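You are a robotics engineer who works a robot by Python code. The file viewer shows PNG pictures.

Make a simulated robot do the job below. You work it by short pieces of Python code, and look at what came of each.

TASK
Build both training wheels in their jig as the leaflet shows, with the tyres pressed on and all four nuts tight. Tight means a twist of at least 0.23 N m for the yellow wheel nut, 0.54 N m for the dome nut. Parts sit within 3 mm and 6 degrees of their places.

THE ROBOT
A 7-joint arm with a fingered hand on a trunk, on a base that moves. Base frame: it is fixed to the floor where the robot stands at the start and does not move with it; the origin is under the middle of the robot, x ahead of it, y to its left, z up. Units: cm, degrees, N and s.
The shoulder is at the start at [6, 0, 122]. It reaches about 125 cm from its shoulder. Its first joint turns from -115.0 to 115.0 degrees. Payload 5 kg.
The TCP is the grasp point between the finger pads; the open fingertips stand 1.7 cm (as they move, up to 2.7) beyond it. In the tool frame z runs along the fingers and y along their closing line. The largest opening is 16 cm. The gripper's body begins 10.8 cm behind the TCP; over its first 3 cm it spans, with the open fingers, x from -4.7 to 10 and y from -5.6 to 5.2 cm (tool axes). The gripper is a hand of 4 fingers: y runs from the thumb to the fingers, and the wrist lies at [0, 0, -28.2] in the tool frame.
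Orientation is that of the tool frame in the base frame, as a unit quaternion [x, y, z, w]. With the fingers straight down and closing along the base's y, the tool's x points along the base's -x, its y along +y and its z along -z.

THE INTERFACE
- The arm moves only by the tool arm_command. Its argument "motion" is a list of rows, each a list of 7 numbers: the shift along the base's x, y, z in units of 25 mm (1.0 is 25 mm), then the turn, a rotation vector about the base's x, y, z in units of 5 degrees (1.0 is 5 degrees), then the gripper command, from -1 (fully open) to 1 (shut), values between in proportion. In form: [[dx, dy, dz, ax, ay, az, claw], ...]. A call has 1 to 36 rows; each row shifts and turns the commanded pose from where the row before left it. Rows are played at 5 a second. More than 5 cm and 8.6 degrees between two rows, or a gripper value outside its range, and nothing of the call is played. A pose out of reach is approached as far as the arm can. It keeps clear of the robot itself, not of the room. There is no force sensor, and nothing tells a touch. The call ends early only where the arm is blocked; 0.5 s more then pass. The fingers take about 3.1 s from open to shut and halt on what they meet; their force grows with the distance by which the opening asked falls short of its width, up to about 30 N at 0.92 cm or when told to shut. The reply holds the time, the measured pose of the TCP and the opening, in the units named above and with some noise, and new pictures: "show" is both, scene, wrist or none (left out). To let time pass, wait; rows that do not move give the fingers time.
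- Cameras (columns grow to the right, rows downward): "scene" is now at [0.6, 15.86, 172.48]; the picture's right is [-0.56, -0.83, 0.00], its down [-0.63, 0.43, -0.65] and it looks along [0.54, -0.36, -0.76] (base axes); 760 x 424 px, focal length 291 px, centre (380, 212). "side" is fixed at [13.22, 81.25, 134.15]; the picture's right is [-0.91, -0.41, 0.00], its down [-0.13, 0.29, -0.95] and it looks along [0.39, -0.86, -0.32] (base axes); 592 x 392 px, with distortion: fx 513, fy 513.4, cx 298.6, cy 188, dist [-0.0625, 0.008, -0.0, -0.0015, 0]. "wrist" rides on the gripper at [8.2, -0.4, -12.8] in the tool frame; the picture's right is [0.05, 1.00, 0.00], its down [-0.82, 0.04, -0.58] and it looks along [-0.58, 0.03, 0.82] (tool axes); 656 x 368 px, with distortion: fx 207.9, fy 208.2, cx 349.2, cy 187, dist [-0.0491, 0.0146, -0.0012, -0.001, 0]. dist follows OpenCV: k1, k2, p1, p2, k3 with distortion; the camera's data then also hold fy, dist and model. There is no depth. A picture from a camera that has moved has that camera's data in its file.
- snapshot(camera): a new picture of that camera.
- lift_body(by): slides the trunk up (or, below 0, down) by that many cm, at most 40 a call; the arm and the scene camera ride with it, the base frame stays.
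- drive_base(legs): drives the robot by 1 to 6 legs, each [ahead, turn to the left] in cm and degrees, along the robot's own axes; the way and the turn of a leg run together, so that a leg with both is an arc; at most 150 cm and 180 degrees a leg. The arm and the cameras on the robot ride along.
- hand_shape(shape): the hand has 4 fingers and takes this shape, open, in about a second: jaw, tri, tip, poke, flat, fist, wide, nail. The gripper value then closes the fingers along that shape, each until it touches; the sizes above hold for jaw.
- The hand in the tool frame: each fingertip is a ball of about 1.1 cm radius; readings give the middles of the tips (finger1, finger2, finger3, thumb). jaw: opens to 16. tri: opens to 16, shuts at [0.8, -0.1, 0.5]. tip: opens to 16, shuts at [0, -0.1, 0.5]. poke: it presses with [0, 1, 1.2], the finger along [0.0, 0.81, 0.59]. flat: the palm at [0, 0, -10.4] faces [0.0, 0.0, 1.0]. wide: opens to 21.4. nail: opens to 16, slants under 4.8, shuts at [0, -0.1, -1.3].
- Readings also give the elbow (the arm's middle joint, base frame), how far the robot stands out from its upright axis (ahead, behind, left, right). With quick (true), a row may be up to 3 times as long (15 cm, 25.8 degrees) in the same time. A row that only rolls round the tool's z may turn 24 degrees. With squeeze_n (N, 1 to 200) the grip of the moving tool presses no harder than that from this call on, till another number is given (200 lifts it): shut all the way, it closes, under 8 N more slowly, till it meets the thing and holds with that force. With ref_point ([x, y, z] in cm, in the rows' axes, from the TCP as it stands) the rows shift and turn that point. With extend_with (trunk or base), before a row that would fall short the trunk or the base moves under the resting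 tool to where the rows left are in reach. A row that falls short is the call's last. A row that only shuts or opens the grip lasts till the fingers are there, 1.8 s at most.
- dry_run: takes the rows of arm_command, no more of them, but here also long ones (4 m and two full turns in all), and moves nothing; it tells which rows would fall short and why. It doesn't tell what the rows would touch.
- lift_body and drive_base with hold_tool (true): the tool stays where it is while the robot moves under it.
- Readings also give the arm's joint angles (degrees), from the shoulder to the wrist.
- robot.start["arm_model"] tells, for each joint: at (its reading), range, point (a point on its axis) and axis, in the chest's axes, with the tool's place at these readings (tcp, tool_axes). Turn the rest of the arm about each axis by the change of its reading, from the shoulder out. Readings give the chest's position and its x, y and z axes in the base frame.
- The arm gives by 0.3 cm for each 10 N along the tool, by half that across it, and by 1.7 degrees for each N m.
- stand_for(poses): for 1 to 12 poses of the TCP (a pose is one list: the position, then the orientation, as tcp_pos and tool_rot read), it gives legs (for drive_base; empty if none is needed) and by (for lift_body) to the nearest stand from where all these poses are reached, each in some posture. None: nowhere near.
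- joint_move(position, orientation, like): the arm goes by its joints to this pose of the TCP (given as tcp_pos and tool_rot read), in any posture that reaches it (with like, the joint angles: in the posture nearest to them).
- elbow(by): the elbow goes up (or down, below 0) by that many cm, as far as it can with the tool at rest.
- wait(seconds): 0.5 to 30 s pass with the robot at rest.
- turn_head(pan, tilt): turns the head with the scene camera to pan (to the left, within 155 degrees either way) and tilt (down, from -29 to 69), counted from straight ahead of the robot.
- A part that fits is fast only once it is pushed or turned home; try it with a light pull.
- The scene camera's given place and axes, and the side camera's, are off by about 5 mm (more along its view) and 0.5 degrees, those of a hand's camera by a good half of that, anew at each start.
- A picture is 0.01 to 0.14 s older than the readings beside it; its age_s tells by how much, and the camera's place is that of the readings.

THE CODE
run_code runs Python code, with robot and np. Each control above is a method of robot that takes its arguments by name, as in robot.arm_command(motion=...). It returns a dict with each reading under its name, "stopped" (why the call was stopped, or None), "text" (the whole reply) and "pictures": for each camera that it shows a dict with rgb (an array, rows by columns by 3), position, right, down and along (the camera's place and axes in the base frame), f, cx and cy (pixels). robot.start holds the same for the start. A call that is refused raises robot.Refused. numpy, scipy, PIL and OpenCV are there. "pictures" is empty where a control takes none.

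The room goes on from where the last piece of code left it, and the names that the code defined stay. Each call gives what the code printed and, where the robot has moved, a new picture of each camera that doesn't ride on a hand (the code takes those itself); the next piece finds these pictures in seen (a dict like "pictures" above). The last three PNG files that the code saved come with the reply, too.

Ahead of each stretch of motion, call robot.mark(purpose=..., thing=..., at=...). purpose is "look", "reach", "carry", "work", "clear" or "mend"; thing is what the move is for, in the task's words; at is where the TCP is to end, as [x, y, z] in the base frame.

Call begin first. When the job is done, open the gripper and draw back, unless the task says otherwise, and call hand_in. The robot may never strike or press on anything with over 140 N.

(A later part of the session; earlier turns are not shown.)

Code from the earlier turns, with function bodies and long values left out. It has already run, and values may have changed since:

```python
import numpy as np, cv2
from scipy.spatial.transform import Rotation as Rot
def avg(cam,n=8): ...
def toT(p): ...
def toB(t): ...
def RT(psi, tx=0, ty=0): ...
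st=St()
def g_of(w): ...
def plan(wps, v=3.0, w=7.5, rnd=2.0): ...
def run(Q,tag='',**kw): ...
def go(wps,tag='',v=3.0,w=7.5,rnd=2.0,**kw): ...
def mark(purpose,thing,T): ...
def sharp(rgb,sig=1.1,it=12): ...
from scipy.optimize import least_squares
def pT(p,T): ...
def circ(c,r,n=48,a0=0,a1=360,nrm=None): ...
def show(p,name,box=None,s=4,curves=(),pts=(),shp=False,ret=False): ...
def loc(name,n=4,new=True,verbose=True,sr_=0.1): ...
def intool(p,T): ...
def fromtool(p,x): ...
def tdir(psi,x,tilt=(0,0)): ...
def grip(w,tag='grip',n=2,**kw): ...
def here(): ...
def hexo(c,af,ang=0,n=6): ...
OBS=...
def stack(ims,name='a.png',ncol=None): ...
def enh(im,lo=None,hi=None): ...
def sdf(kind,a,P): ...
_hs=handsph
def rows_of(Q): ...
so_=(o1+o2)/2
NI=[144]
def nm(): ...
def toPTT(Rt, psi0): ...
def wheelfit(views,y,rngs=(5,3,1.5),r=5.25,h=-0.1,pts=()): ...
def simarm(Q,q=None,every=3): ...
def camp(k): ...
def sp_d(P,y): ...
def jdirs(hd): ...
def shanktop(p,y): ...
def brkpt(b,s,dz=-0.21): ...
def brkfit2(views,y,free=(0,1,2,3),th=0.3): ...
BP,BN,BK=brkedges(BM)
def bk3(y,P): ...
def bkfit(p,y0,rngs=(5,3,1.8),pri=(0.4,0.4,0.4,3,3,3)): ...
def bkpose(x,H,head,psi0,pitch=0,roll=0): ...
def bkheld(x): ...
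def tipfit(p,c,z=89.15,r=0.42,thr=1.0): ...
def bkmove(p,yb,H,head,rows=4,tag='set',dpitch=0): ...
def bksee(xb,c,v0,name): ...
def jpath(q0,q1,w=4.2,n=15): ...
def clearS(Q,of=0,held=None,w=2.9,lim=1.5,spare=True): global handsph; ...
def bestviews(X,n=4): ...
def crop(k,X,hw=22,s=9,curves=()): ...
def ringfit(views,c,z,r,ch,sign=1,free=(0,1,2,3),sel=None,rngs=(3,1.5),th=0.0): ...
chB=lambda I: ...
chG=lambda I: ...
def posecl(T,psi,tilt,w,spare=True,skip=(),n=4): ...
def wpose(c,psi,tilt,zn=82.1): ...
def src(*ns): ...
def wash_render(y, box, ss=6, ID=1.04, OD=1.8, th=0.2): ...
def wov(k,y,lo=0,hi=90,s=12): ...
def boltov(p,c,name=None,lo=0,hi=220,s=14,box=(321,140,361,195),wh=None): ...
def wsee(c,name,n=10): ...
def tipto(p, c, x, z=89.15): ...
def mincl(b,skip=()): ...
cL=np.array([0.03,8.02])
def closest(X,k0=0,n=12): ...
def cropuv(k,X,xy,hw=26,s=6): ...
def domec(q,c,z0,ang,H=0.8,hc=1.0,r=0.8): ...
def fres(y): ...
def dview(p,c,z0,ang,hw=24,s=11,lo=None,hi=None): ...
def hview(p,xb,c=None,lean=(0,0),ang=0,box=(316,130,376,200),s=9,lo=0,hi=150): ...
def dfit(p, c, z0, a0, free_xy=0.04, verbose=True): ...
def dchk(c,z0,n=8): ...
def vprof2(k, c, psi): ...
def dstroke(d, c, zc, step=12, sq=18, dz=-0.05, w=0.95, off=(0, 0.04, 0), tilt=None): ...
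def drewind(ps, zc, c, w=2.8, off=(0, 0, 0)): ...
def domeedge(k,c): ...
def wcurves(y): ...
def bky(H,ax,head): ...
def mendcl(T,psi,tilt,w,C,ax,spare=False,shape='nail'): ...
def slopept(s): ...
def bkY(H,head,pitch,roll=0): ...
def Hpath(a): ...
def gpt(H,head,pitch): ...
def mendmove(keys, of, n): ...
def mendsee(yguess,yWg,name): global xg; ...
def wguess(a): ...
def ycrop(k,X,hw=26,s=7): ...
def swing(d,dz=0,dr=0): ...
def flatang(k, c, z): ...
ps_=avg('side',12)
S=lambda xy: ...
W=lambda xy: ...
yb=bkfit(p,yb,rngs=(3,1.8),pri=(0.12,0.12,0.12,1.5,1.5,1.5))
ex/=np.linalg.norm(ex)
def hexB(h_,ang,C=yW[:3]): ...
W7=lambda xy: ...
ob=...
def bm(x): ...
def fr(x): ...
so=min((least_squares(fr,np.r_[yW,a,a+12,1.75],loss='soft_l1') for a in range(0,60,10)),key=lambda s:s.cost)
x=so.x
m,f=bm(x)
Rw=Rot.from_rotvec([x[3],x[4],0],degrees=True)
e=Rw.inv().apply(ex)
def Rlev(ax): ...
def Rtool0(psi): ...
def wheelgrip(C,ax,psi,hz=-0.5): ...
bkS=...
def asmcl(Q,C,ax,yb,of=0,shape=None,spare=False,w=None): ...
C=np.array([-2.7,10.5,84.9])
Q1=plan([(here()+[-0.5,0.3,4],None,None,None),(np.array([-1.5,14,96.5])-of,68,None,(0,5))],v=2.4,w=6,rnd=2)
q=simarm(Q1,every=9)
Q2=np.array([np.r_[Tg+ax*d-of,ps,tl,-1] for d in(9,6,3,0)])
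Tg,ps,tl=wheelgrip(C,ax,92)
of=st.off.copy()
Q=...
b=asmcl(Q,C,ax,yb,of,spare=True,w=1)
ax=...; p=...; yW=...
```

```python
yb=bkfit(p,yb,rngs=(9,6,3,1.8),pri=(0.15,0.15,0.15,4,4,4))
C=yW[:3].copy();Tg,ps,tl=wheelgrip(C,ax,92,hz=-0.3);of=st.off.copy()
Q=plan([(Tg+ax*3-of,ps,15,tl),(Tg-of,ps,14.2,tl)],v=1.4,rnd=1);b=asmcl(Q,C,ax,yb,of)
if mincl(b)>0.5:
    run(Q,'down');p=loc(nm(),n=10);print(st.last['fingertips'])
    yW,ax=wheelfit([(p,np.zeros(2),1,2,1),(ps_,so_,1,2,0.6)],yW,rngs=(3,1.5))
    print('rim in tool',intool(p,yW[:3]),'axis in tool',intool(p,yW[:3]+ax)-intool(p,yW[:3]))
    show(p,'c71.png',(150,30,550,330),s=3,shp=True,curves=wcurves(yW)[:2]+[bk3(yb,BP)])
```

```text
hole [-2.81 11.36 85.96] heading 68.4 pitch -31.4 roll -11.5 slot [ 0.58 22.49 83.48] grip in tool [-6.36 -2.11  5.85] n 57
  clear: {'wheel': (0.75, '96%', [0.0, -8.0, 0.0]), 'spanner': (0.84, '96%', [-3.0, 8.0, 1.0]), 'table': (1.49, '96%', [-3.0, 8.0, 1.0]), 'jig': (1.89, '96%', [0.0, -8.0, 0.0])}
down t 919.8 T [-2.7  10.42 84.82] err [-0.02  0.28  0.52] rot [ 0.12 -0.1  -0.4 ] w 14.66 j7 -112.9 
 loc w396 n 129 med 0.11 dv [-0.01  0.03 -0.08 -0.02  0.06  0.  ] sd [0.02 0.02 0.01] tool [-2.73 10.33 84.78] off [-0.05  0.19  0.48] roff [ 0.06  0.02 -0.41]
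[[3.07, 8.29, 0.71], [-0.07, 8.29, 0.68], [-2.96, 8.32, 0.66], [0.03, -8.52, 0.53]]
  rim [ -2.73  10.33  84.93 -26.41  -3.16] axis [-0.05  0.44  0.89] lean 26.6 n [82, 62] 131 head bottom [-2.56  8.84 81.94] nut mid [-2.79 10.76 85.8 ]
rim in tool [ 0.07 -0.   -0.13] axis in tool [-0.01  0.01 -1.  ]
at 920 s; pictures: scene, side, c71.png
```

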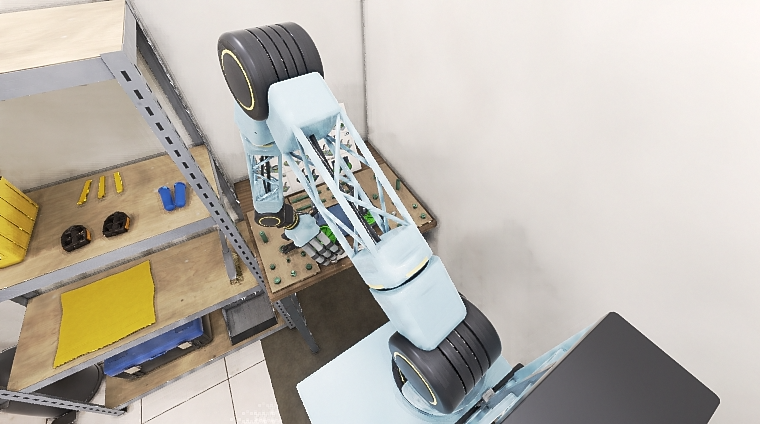

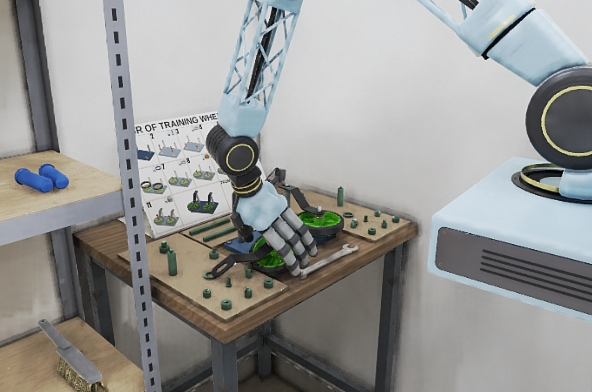

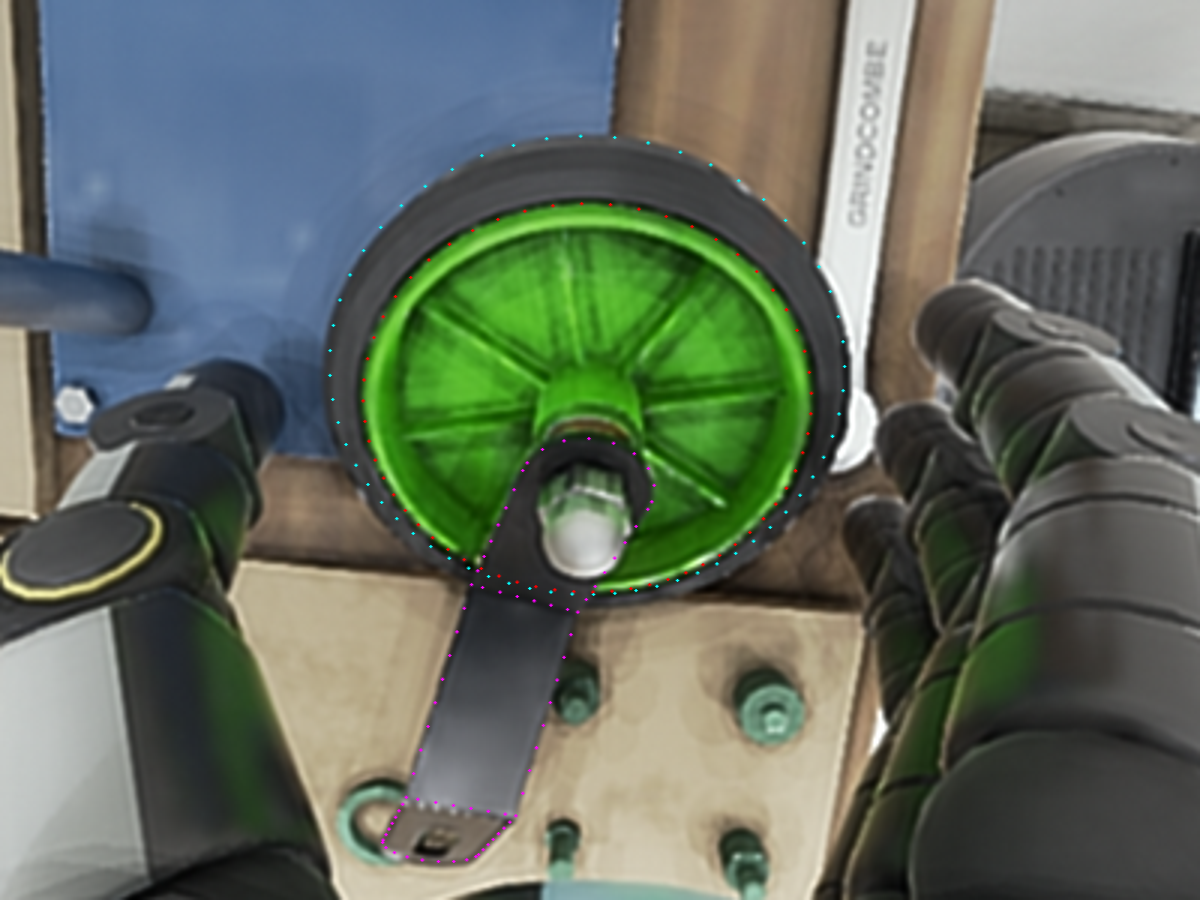

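```python
T1=here()-ax*0.42
run(np.array([np.r_[T1,ps,tl,g_of(13.6)]]*2),'deeper')
grip(0,n=3,squeeze_n=25);print(st.last['fingertips'])
p=loc(nm(),n=10)
yW,ax=wheelfit([(p,np.zeros(2),1,2,1),(ps_,so_,0.3,2,0.6)],yW,rngs=(3,1.5))
xW=intool(p,yW[:3]);aW=intool(p,yW[:3]+ax)-xW;print('rim in tool',xW,'axis in tool',aW)
yb=bkfit(p,yb,rngs=(4,2.5,1.8),pri=(0.15,0.15,0.15,3,3,3))
show(p,'c72.png',(150,30,550,330),s=3,shp=True,curves=wcurves(yW)[:2]+[bk3(yb,BP)])
```

```text
deeper t 920.7 T [-2.81 10.23 84.36] err [-0.15  0.27  0.43] rot [ 0.   -0.02 -0.35] w 13.94 j7 -112.6 
grip t 922.6 T [-2.77 10.22 84.35] err [-0.12  0.26  0.42] rot [ 0.11 -0.12 -0.49] w 11.37 j7 -112.6 
  tips [-0.02, 6.95, 0.68] [0.0, -7.29, 0.31]
[[3.03, 6.27, 0.51], [-0.02, 6.95, 0.68], [-2.96, 6.36, 0.68], [0.0, -7.29, 0.31]]
 loc w397 n 121 med 0.13 dv [-0.01 -0.05 -0.09  0.01 -0.   -0.04] sd [0.02 0.03 0.02] tool [-2.67 10.01 84.35] off [-0.01  0.05  0.42] roff [ 0.05 -0.01 -0.45]
  rim [ -2.59  10.36  84.91 -26.22  -2.67] axis [-0.04  0.44  0.9 ] lean 26.4 n [81, 65] 143 head bottom [-2.44  8.88 81.9 ] nut mid [-2.63 10.79 85.77]
rim in tool [-0.07 -0.11 -0.65] axis in tool [-0. -0. -1.]
   hole [-2.68 11.48 86.04] heading 70.6 pitch -31.5 roll -10.5 slot [ 0.36 22.71 83.56] grip in tool [-6.64 -1.94 -2.82] n 50
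at 923 s; pictures: scene, side, c72.png
```

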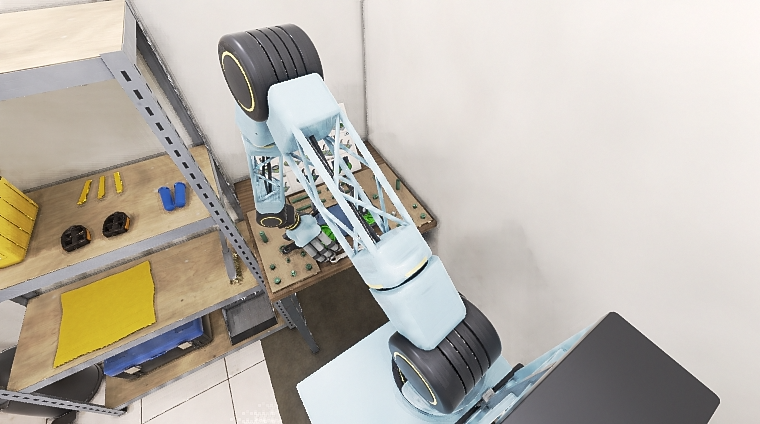

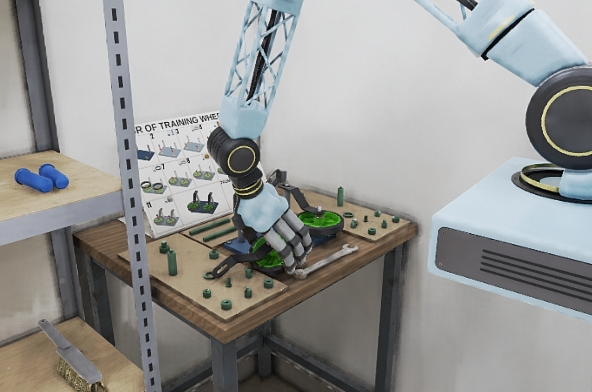

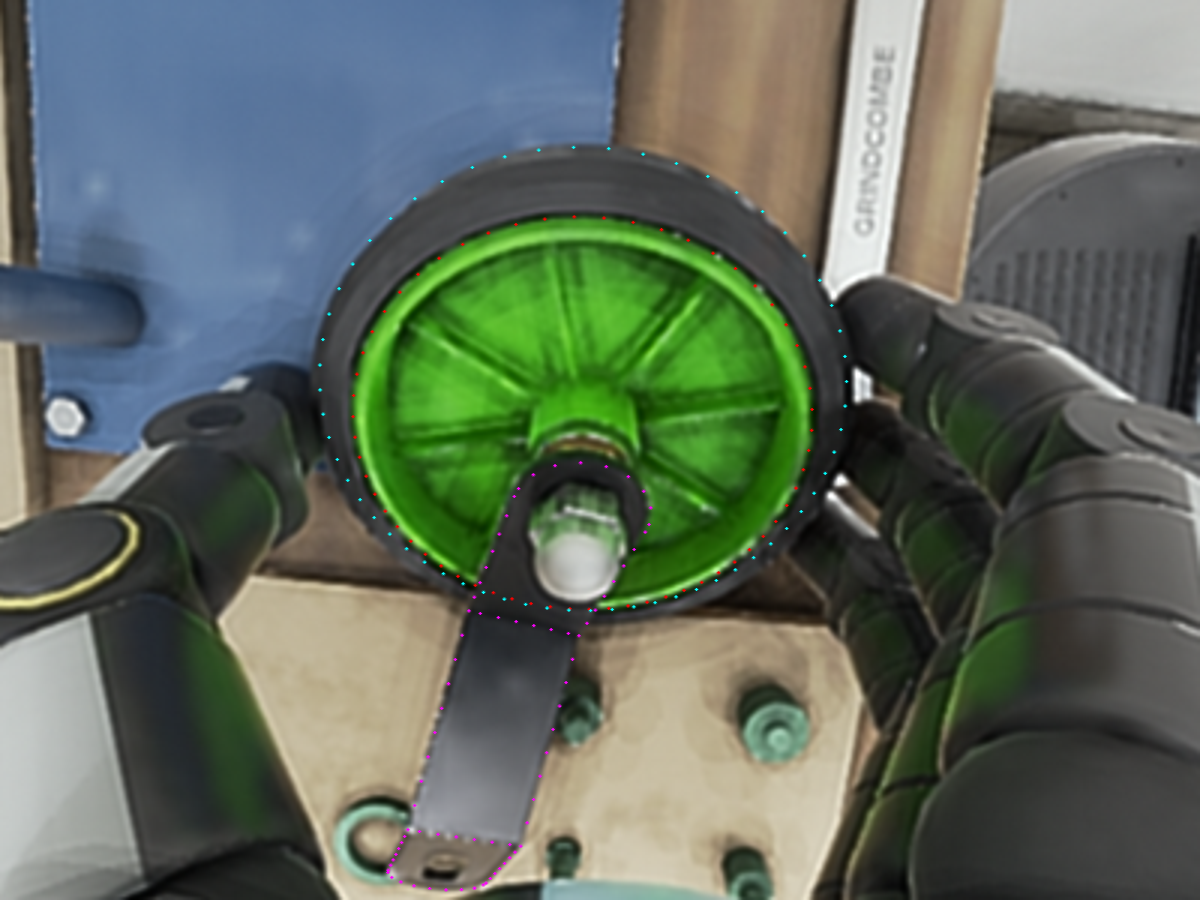

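```python
xW=np.array([-0.05,-0.1,-0.62]);of=st.off.copy()
def Wpose(Cw,psi,tilt=(0,0),of=of): return np.array(Cw,float)-tdir(psi,xW,tilt)-of
c0=here()+of+tdir(st.psi,xW,st.tilt)
Q=plan([(Wpose(c0+[-0.1,-0.1,1.6],92,st.tilt),92,None,st.tilt),(Wpose([-2.3,9.9,88.2],88,(0,12)),88,None,(0,12)),(Wpose([-1.8,9.3,89.5],80),80,None,(0,0))],v=0.9,w=3.5,rnd=1);print(len(Q));clearS(Q,of=of,w=12.6,spare=False)
run(Q,'lift');print(st.last['fingertips'])
def asmsee(ybg,name,n=10,box=(200,40,500,335),s=3):
    p=loc(nm(),n=n,verbose=False);sd=avg('side',8)
    c=fromtool(p,xW);a=fromtool(p,xW+[0,0,-1])-c;w0=np.r_[c,np.degrees(Rlev(a).as_rotvec())[:2]]
    w,ax=wheelfit([(p,np.zeros(2),1,2,1),(sd,so_,0.5,2,0.6)],w0,rngs=(4,2.5,1.5));x=intool(p,w[:3]);print('  off',st.off,'rim in tool',x,'axis in tool',intool(p,w[:3]+ax)-x)
    y=bkfit(p,ybg(w,ax) if callable(ybg) else ybg,rngs=(9,6,3,1.8),pri=(0.15,0.15,0.15,3,3,4))
    stack([show(p,'',box,s=s,shp=True,ret=True,curves=[wcurves(w)[0],bk3(y,BP)]),show(sd,'',(215,175,325,275),s=7,shp=True,ret=True,curves=[pT(sd,bk3(y,BP[::2]))+so_])],name);return p,w,ax,y
p,yW,ax,yb=asmsee(lambda w,a:bkY(w[:3]+a*1.42+[0.1,0.2,0],62,-7.5),'c73.png')
```

```text
12
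  clear: {'jig': (1.02, '0%', [0.0, -8.0, 0.0]), 'table': (0.68, '0%', [-3.0, 7.0, 1.0]), 'spanner': (0.09, '0%', [-3.0, 7.0, 1.0])}
lift t 925.6 T [-1.91  9.53 88.9 ] err [-0.01  0.31  0.44] rot [-0.16 -0.01 -0.05] w 11.05 j7 -133.9 
[[3.0, 6.2, 0.63], [0.02, 7.04, 0.62], [-2.96, 6.44, 0.6], [0.0, -7.29, 0.31]]
  rim [-1.78  9.52 89.6  -1.69  0.51] axis [0.01 0.03 1.  ] lean 1.8 n [73, 31] 99 head bottom [-1.81  9.42 86.25] nut mid [-1.77  9.55 90.57]
  off [-0.07  0.14  0.48] rim in tool [-0.19 -0.15 -0.66] axis in tool [-0.03 -0.   -1.  ]
   hole [-1.68 10.06 90.84] heading 63.9 pitch -7.6 roll -3.1 slot [ 3.24 20.59 93.36] grip in tool [-6.86 -1.83 -2.54] n 48
at 926 s; pictures: scene, side, c73.png
```

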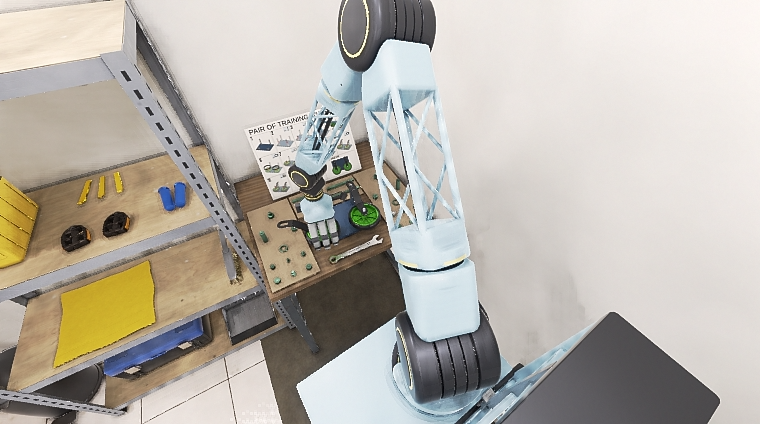

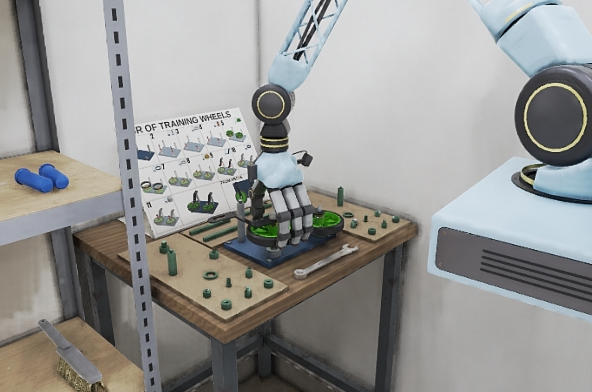

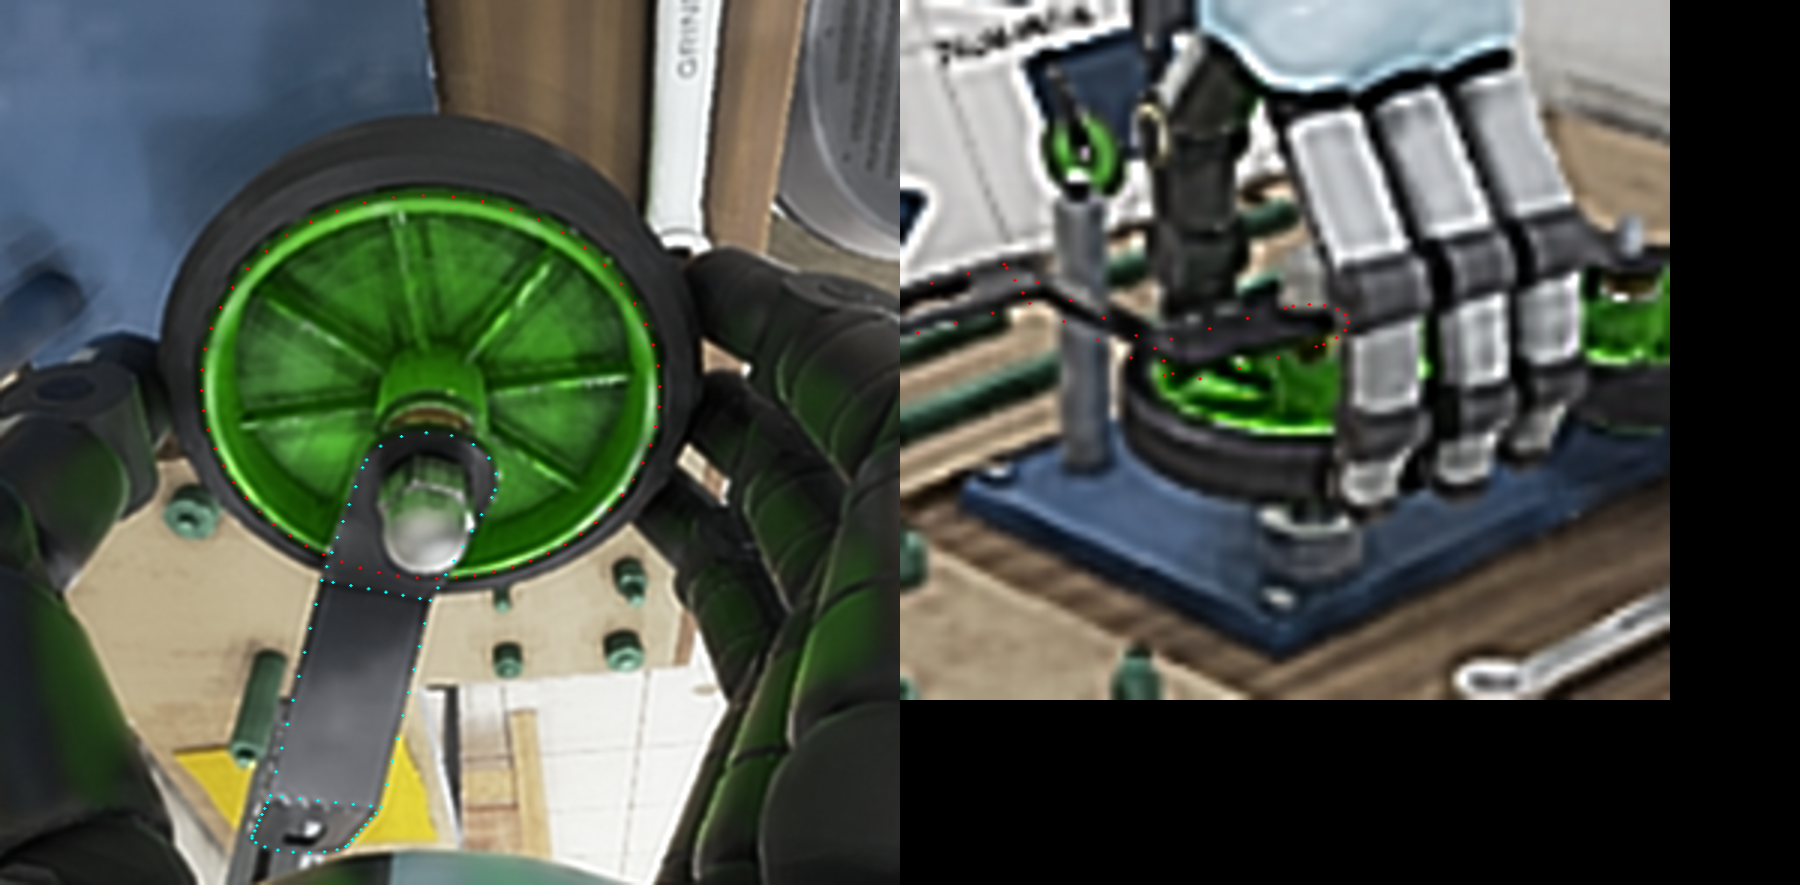

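```python
xW=np.array([-0.15,-0.13,-0.65]);of=st.off.copy();tl=(0,-1.5)
Q=plan([(Wpose([-1.2,9.0,89.6],45,tl,of),45,None,tl),(Wpose([0,8.05,89.45],16.3,tl,of),16.3,None,tl)],v=1.0,w=5,rnd=1);print(len(Q));b=clearS(Q,of=of,w=12.6,spare=False,lim=2)
if mincl(b)>0.8:
    run(Q,'turn');print(st.last['fingertips'])
    p,yW,ax,yb=asmsee(lambda w,a:bkY(w[:3]+a*1.3+[0.4,0,0],0,-6.5,-2),'c74.png')
```

```text
15
  clear: {}
turn t 929.0 T [-0.08  8.07 88.75] err [0.01 0.08 0.44] rot [0.06 0.27 0.04] w 11.05 j7 -89.6 
[[3.0, 6.2, 0.63], [0.02, 7.04, 0.62], [-2.96, 6.44, 0.6], [0.0, -7.29, 0.31]]
  rim [ 0.07  7.97 89.44  0.35 -0.51] axis [-0.01 -0.01  1.  ] lean 0.6 n [80, 39] 118 head bottom [ 0.1   7.99 86.09] nut mid [ 0.06  7.97 90.41]
  off [0.05 0.09 0.48] rim in tool [-0.1  -0.15 -0.64] axis in tool [-0.01 -0.   -1.  ]
   hole [ 0.63  8.1  90.76] heading 0.3 pitch -6.2 roll -1.3 slot [12.19  8.25 93.58] grip in tool [-6.8  -1.89 -2.6 ] n 49
at 931 s; pictures: scene, side, c74.png
```

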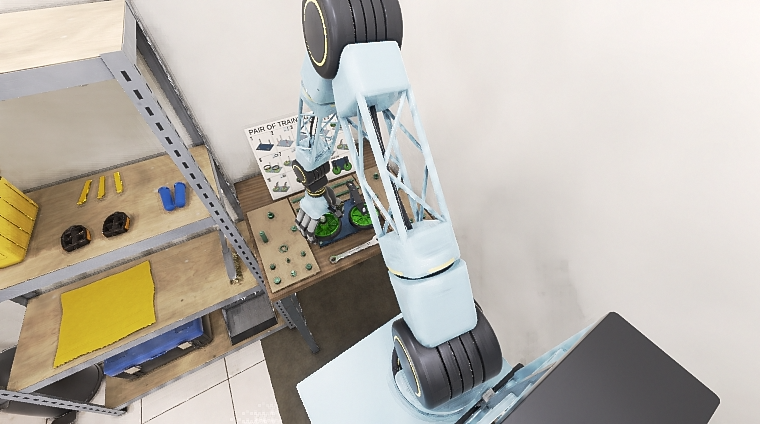

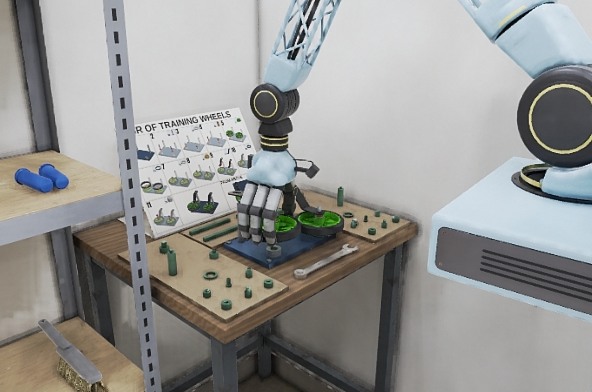

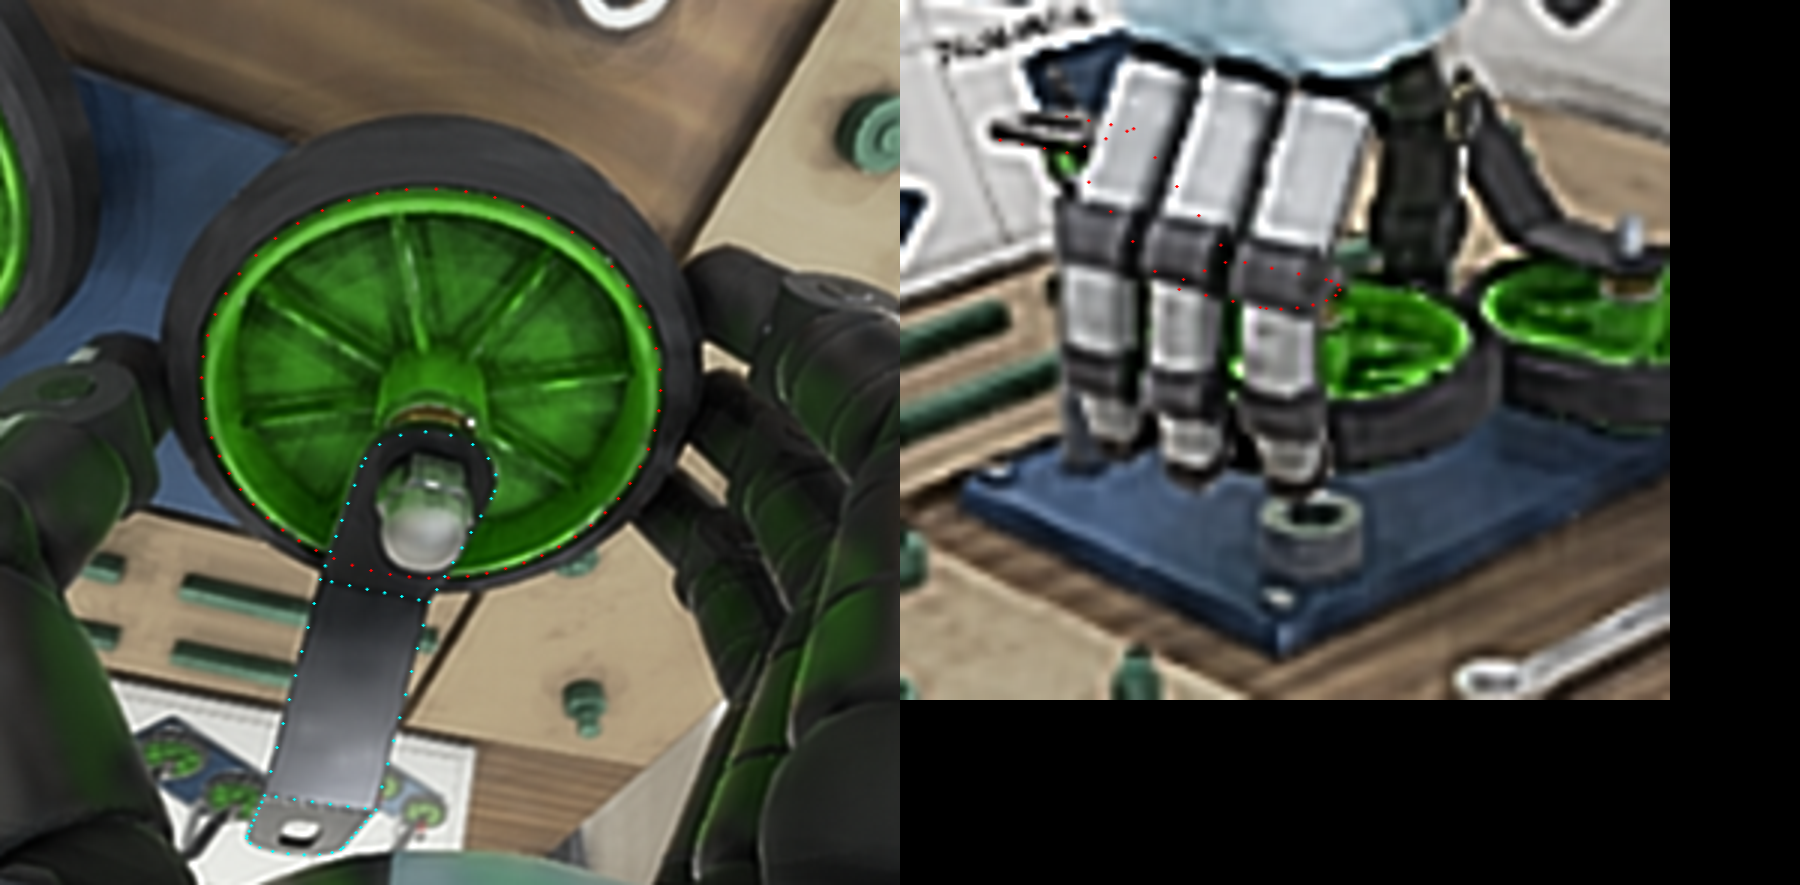

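```python
def slotview(k,y,sc=60):
    q=camp(k);ss=np.arange(8,15,1/sc);tt=np.arange(-2,2,1/sc);P=bk3(y,np.array([[s,-t,4.04] for t in tt for s in ss]));w=pT(q,P).reshape(len(tt),len(ss),2).astype(np.float32)
    im=cv2.remap(enh(sharp(q['rgb']),0,170),w[...,0],w[...,1],cv2.INTER_CUBIC).copy()
    for s in range(8,15): cv2.line(im,((s-8)*sc,0),((s-8)*sc,14),(255,0,0),1);cv2.putText(im,str(s),((s-8)*sc+2,26),0,0.4,(255,0,0),1)
    for t in(-1.5,-0.5,0,0.5,1.5): cv2.line(im,(0,int((t+2)*sc)),(14,int((t+2)*sc)),(255,0,0),1)
    for s in np.arange(8,15,0.25): im[2*sc,int((s-8)*sc)]=(255,255,0)
    cv2.putText(im,k,(330,230),0,0.5,(255,0,0),1);return im
q=camp('w395');y395=bkfit(q,bkY([-2.81,11.36,85.96],68.4,-31.4,-13),rngs=(3,1.8))
q=camp('w384');y384=bkfit(q,bkY([2.1,8.99,87.38],18,-34.1,-4),rngs=(3,1.8))
yR=bkY([0.03,-7.98,87.48],0,0)
stack([slotview('w395',y395),slotview('w384',y384),slotview('w358',yR),slotview('w358',bkY([0.05,8.02,87.5],0,0)),slotview('w384',yR),slotview('w%d'%NI[0],yb)],'c75.png',3)
```

```text
hole [-2.81 11.32 85.54] heading 68.4 pitch -30.0 roll -11.8 slot [ 0.59 22.51 83.34] grip in tool [-6.48 -2.12  6.08] n 57
   hole [ 2.17  8.85 86.85] heading 19.1 pitch -32.7 roll -1.1 slot [13.09 12.73 84.19] grip in tool [ 1.3   8.01 10.8 ] n 29
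at 931 s; pictures: c75.png
```

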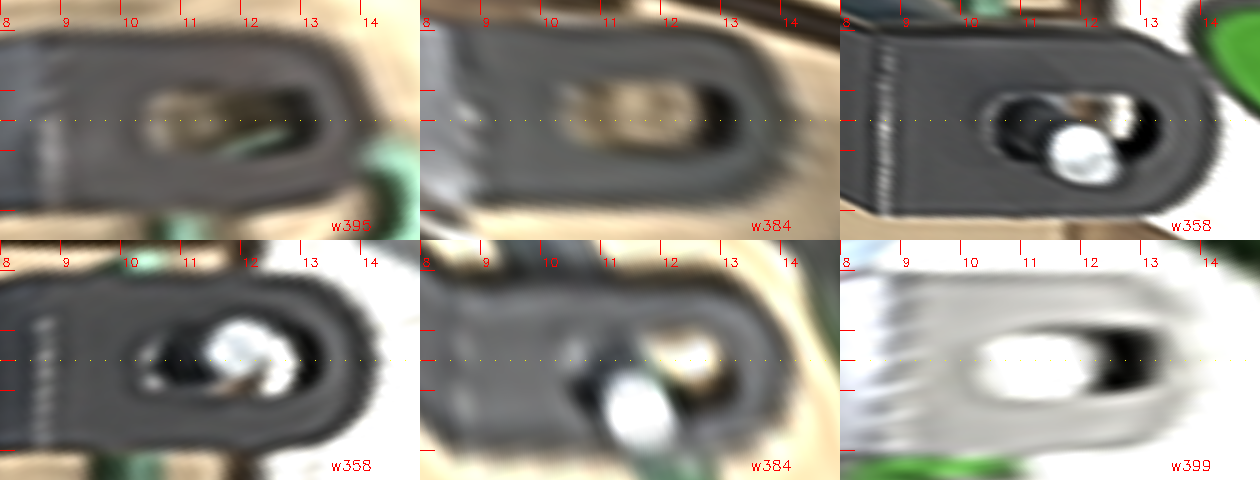

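```python
def slotpos(p,yb,s=11.8):
    # lateral place of the slot from the picture: centre between its two edges
    tt=np.arange(-1.9,1.9,0.02);ss=np.arange(10.7,12.9,0.1);P=bk3(yb,np.array([[a,t,4.04] for t in tt for a in ss]));w=pT(p,P).reshape(len(tt),len(ss),2).astype(np.float32)
    A=cv2.remap(np.ascontiguousarray(p['rgb'].mean(2).astype(np.float32)),w[...,0],w[...,1],cv2.INTER_CUBIC);g=np.abs(np.gradient(A,axis=0)).mean(1)
    def pk(a,b):
        m=(tt>a)&(tt<b);ww=np.clip(g[m]-0.5*g[m].max(),0,None);return (ww*tt[m]).sum()/ww.sum()
    e=[pk(-1.85,-1.1),pk(-0.95,-0.2),pk(0.2,0.95),pk(1.1,1.85)];t=(e[0]+e[3])/2
    X=bk3(yb,[[s,t,3.74]])[0];print('   edges',np.round(e,2),'slot underside at',X);return X
X=slotpos(p,yb)
d=np.array([11.19,8.0,92.35])-X;print(d)
go([(here()+d*[0.9,1,0.5],None,None,None),(here()+d,None,None,None)],'over pin',v=0.5,rnd=0.3)
p,yW,ax,yb=asmsee(np.r_[yb[:3]+d,yb[3:]],'c76.png',box=(260,200,380,335),s=6);X=slotpos(p,yb)
```

```text
edges [-1.56 -0.55  0.39  1.52] slot underside at [12.76  8.23 93.21]
[-1.57 -0.23 -0.86]
over pin t 933.5 T [-1.82  7.89 87.86] err [-0.16  0.12  0.41] rot [-0.19 -0.05 -0.42] w 11.05 j7 -88.4 
  rim [-1.56  7.77 88.51  0.17 -0.71] axis [-0.01 -0.    1.  ] lean 0.7 n [80, 43] 119 head bottom [-1.52  7.78 85.16] nut mid [-1.57  7.77 89.48]
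  off [-0.02  0.12  0.42] rim in tool [-0.1  -0.15 -0.64] axis in tool [-0.01 -0.   -1.  ]
   hole [-0.95  7.9  89.78] heading 0.0 pitch -5.8 roll -0.2 slot [10.59  7.92 92.66] grip in tool [-6.85 -1.93 -2.56] n 36
   edges [-1.57 -0.5   0.46  1.82] slot underside at [11.17  8.05 92.3 ]
at 934 s; pictures: scene, side, c76.png
```

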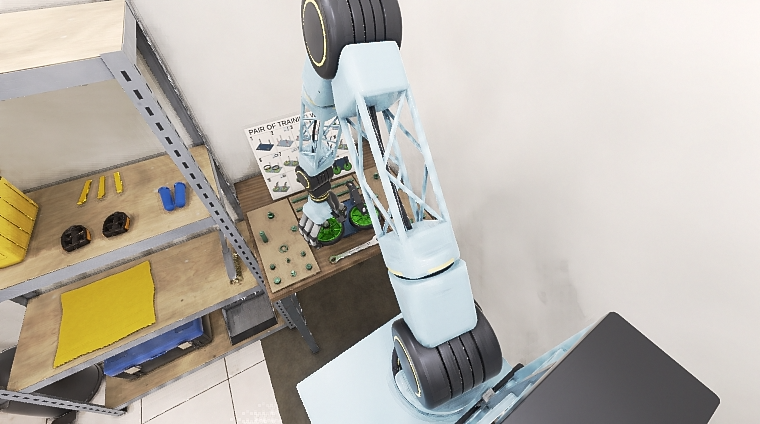

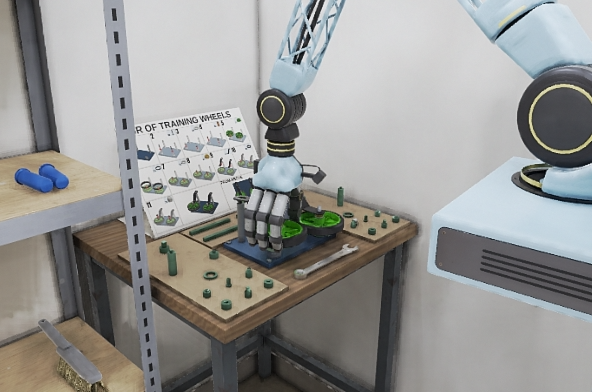

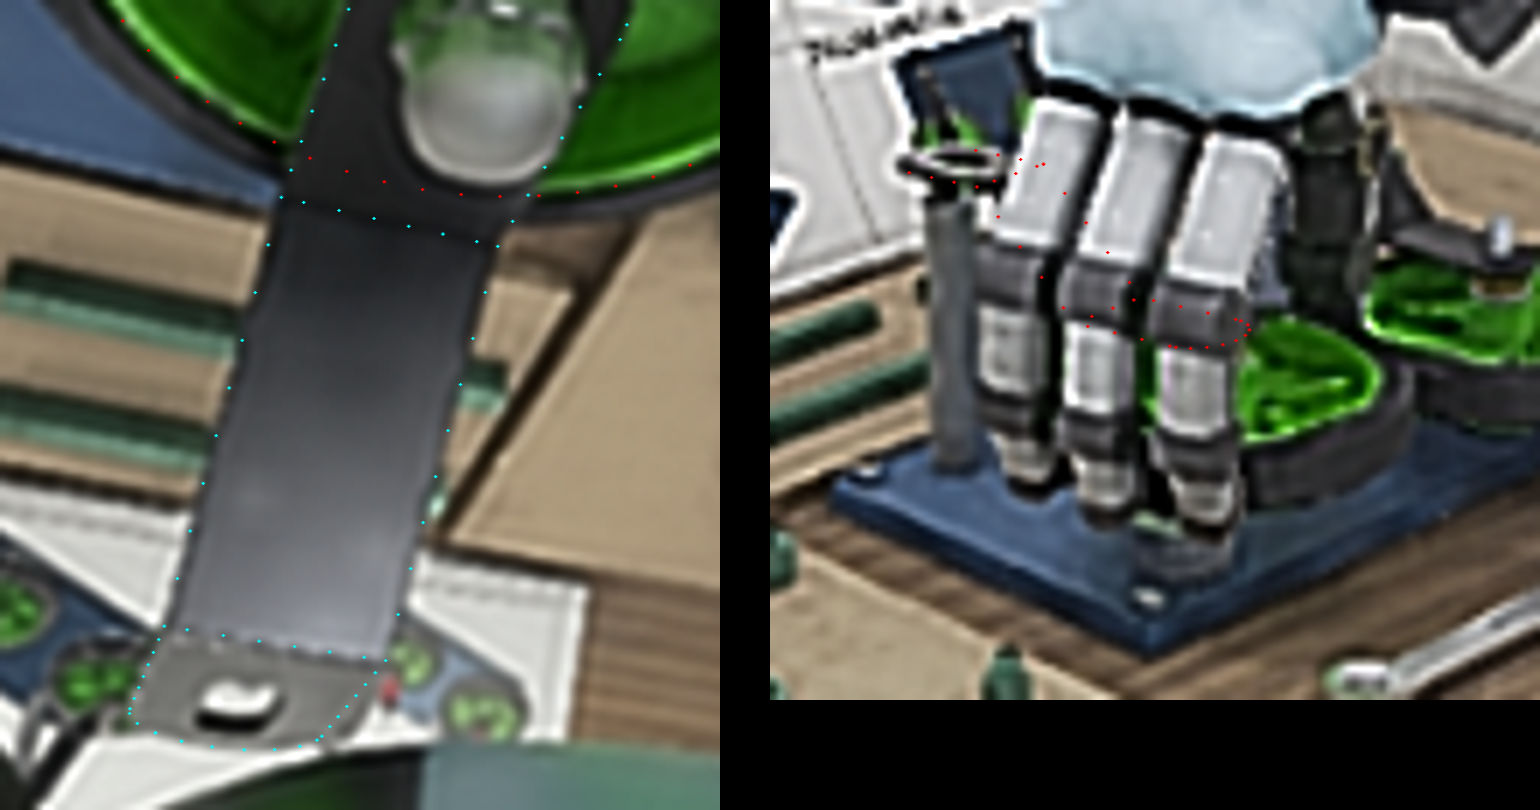

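```python
d=np.array([0,0.04,-0.9])
go([(here()+d,None,None,None)],'onto pin',v=0.25)
p,yW,ax,yb=asmsee(np.r_[yb[:3]+d,yb[3:]],'c77.png',box=(260,200,380,335),s=6);X=slotpos(p,yb)
```

```text
onto pin t 935.2 T [-1.69  7.97 86.91] err [-0.03  0.16  0.36] rot [-0.33  0.03 -0.42] w 11.05 j7 -88.0 
  rim [-1.57  7.82 87.54  0.25 -0.59] axis [-0.01 -0.    1.  ] lean 0.6 n [79, 41] 119 head bottom [-1.54  7.84 84.19] nut mid [-1.58  7.82 88.51]
  off [-0.03  0.13  0.34] rim in tool [-0.1  -0.15 -0.65] axis in tool [-0.01 -0.01 -1.  ]
   hole [-0.96  7.95 88.8 ] heading 0.5 pitch -5.9 roll 0.1 slot [10.59  8.04 91.67] grip in tool [-6.87 -1.9  -2.55] n 44
   edges [-1.56 -0.48  0.57  1.66] slot underside at [11.17  8.1  91.3 ]
at 935 s; pictures: scene, side, c77.png
```

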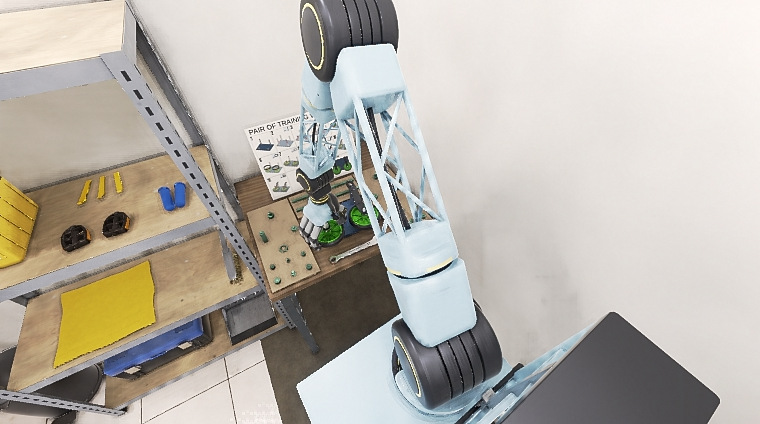

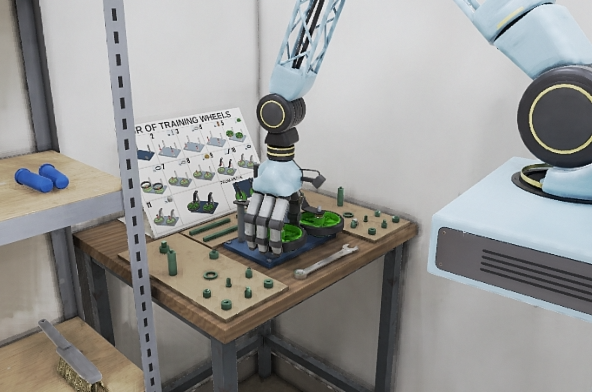

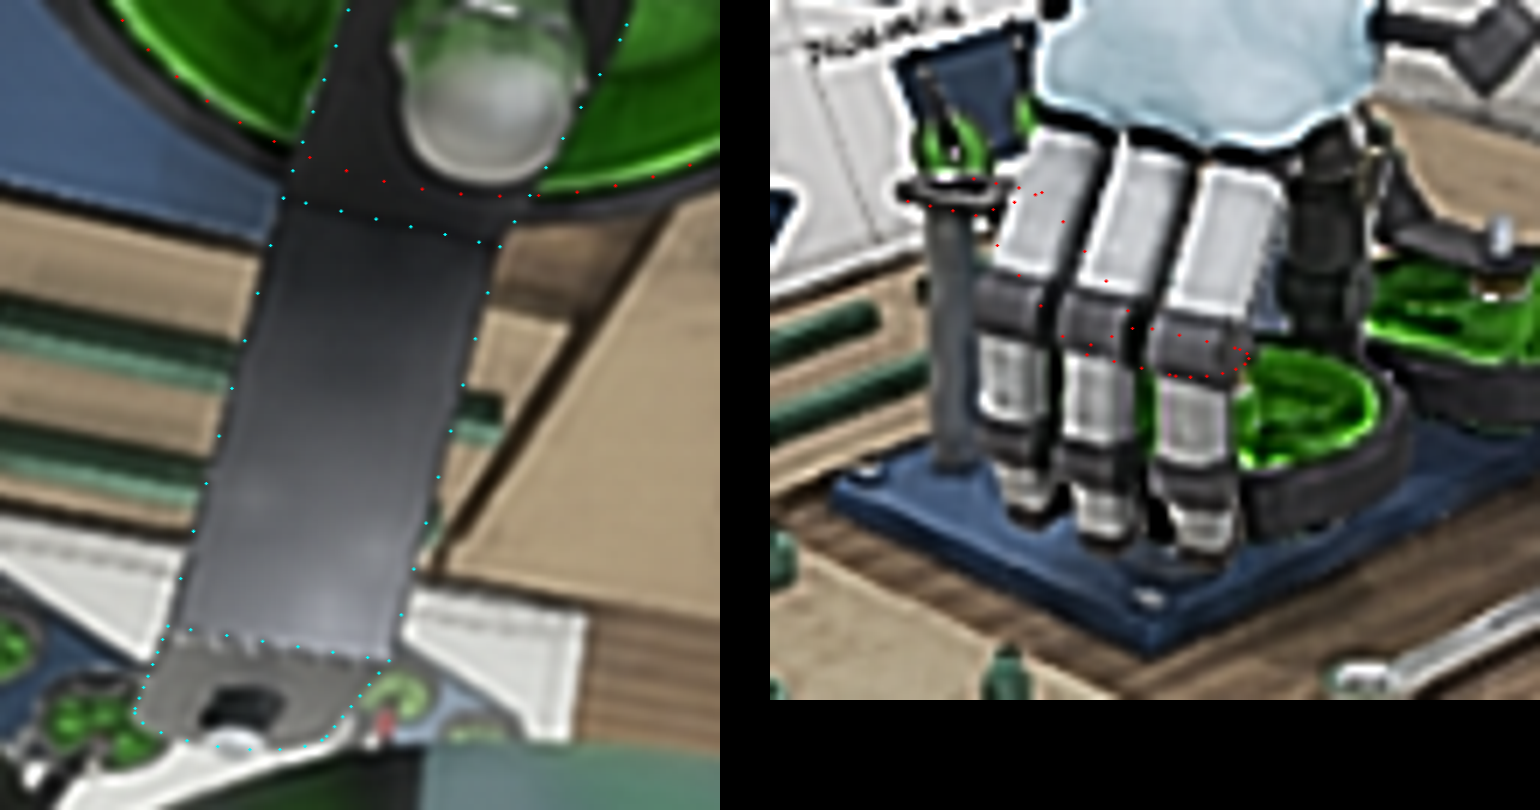

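```python
d=np.array([-0.02,8.0,86.7])-yW[:3]
go([(here()+d*[0.45,0.5,0.75],None,None,None),(here()+d,None,None,None)],'over socket',v=0.35,rnd=0.3)
p,yW,ax,yb=asmsee(bkY([0.15,8.02,88.05],0,-2.8),'c78.png',box=(260,130,400,335),s=4)
def domeang(p,c,z0,a0):
    # dome nut's corner angle from the picked near edges (bright upper edge lines), by overlay search
    I=np.ascontiguousarray(p['rgb'].min(2).astype(np.float32));I=I-cv2.GaussianBlur(I,(0,0),2.0);C_=toT(p['position']);best=[]
    for a in np.arange(a0-30,a0+30,1.0):
        for dr in np.arange(-0.2,0.21,0.05):
            P=hexo([c[0],c[1],z0+0.8+dr],1.66,a,8);v=C_-P;v[:,2]=0;m=((P-[c[0],c[1],0])[:,:2]*v[:,:2]).sum(1)/np.linalg.norm(v,axis=1)>0.2
            w=pT(p,P[m]).astype(np.float32);best.append((cv2.remap(I,w[None,:,0],w[None,:,1],cv2.INTER_CUBIC).mean(),a%60,dr))
    return max(best)
k='w%d'%NI[0];cB=yb[:2]
print(domeang(p,cB,yb[2]+0.33,30))
stack([flatang('w379',cL,88.63),flatang('w376',cL,88.8),flatang(k,cB,yb[2]+1.13)],'c79.png')
```

```text
over socket t 937.2 T [-0.07  8.13 86.17] err [0.04 0.14 0.45] rot [-0.26 -0.19 -0.54] w 11.05 j7 -88.0 
  rim [ 0.01  8.05 86.8   0.2  -1.17] axis [-0.02 -0.    1.  ] lean 1.2 n [81, 44] 122 head bottom [ 0.08  8.06 83.46] nut mid [-0.01  8.04 87.77]
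  off [0.02 0.17 0.43] rim in tool [-0.09 -0.14 -0.65] axis in tool [-0.01 -0.   -1.  ]
   hole [ 0.51  8.16 88.12] heading -0.1 pitch -3.3 roll -0.5 slot [11.91  8.17 91.51] grip in tool [-6.7  -1.91 -2.89] n 34
(np.float32(14.338581), np.float64(27.0), np.float64(-0.2))
at 937 s; pictures: scene, side, c78.png, c79.png
```

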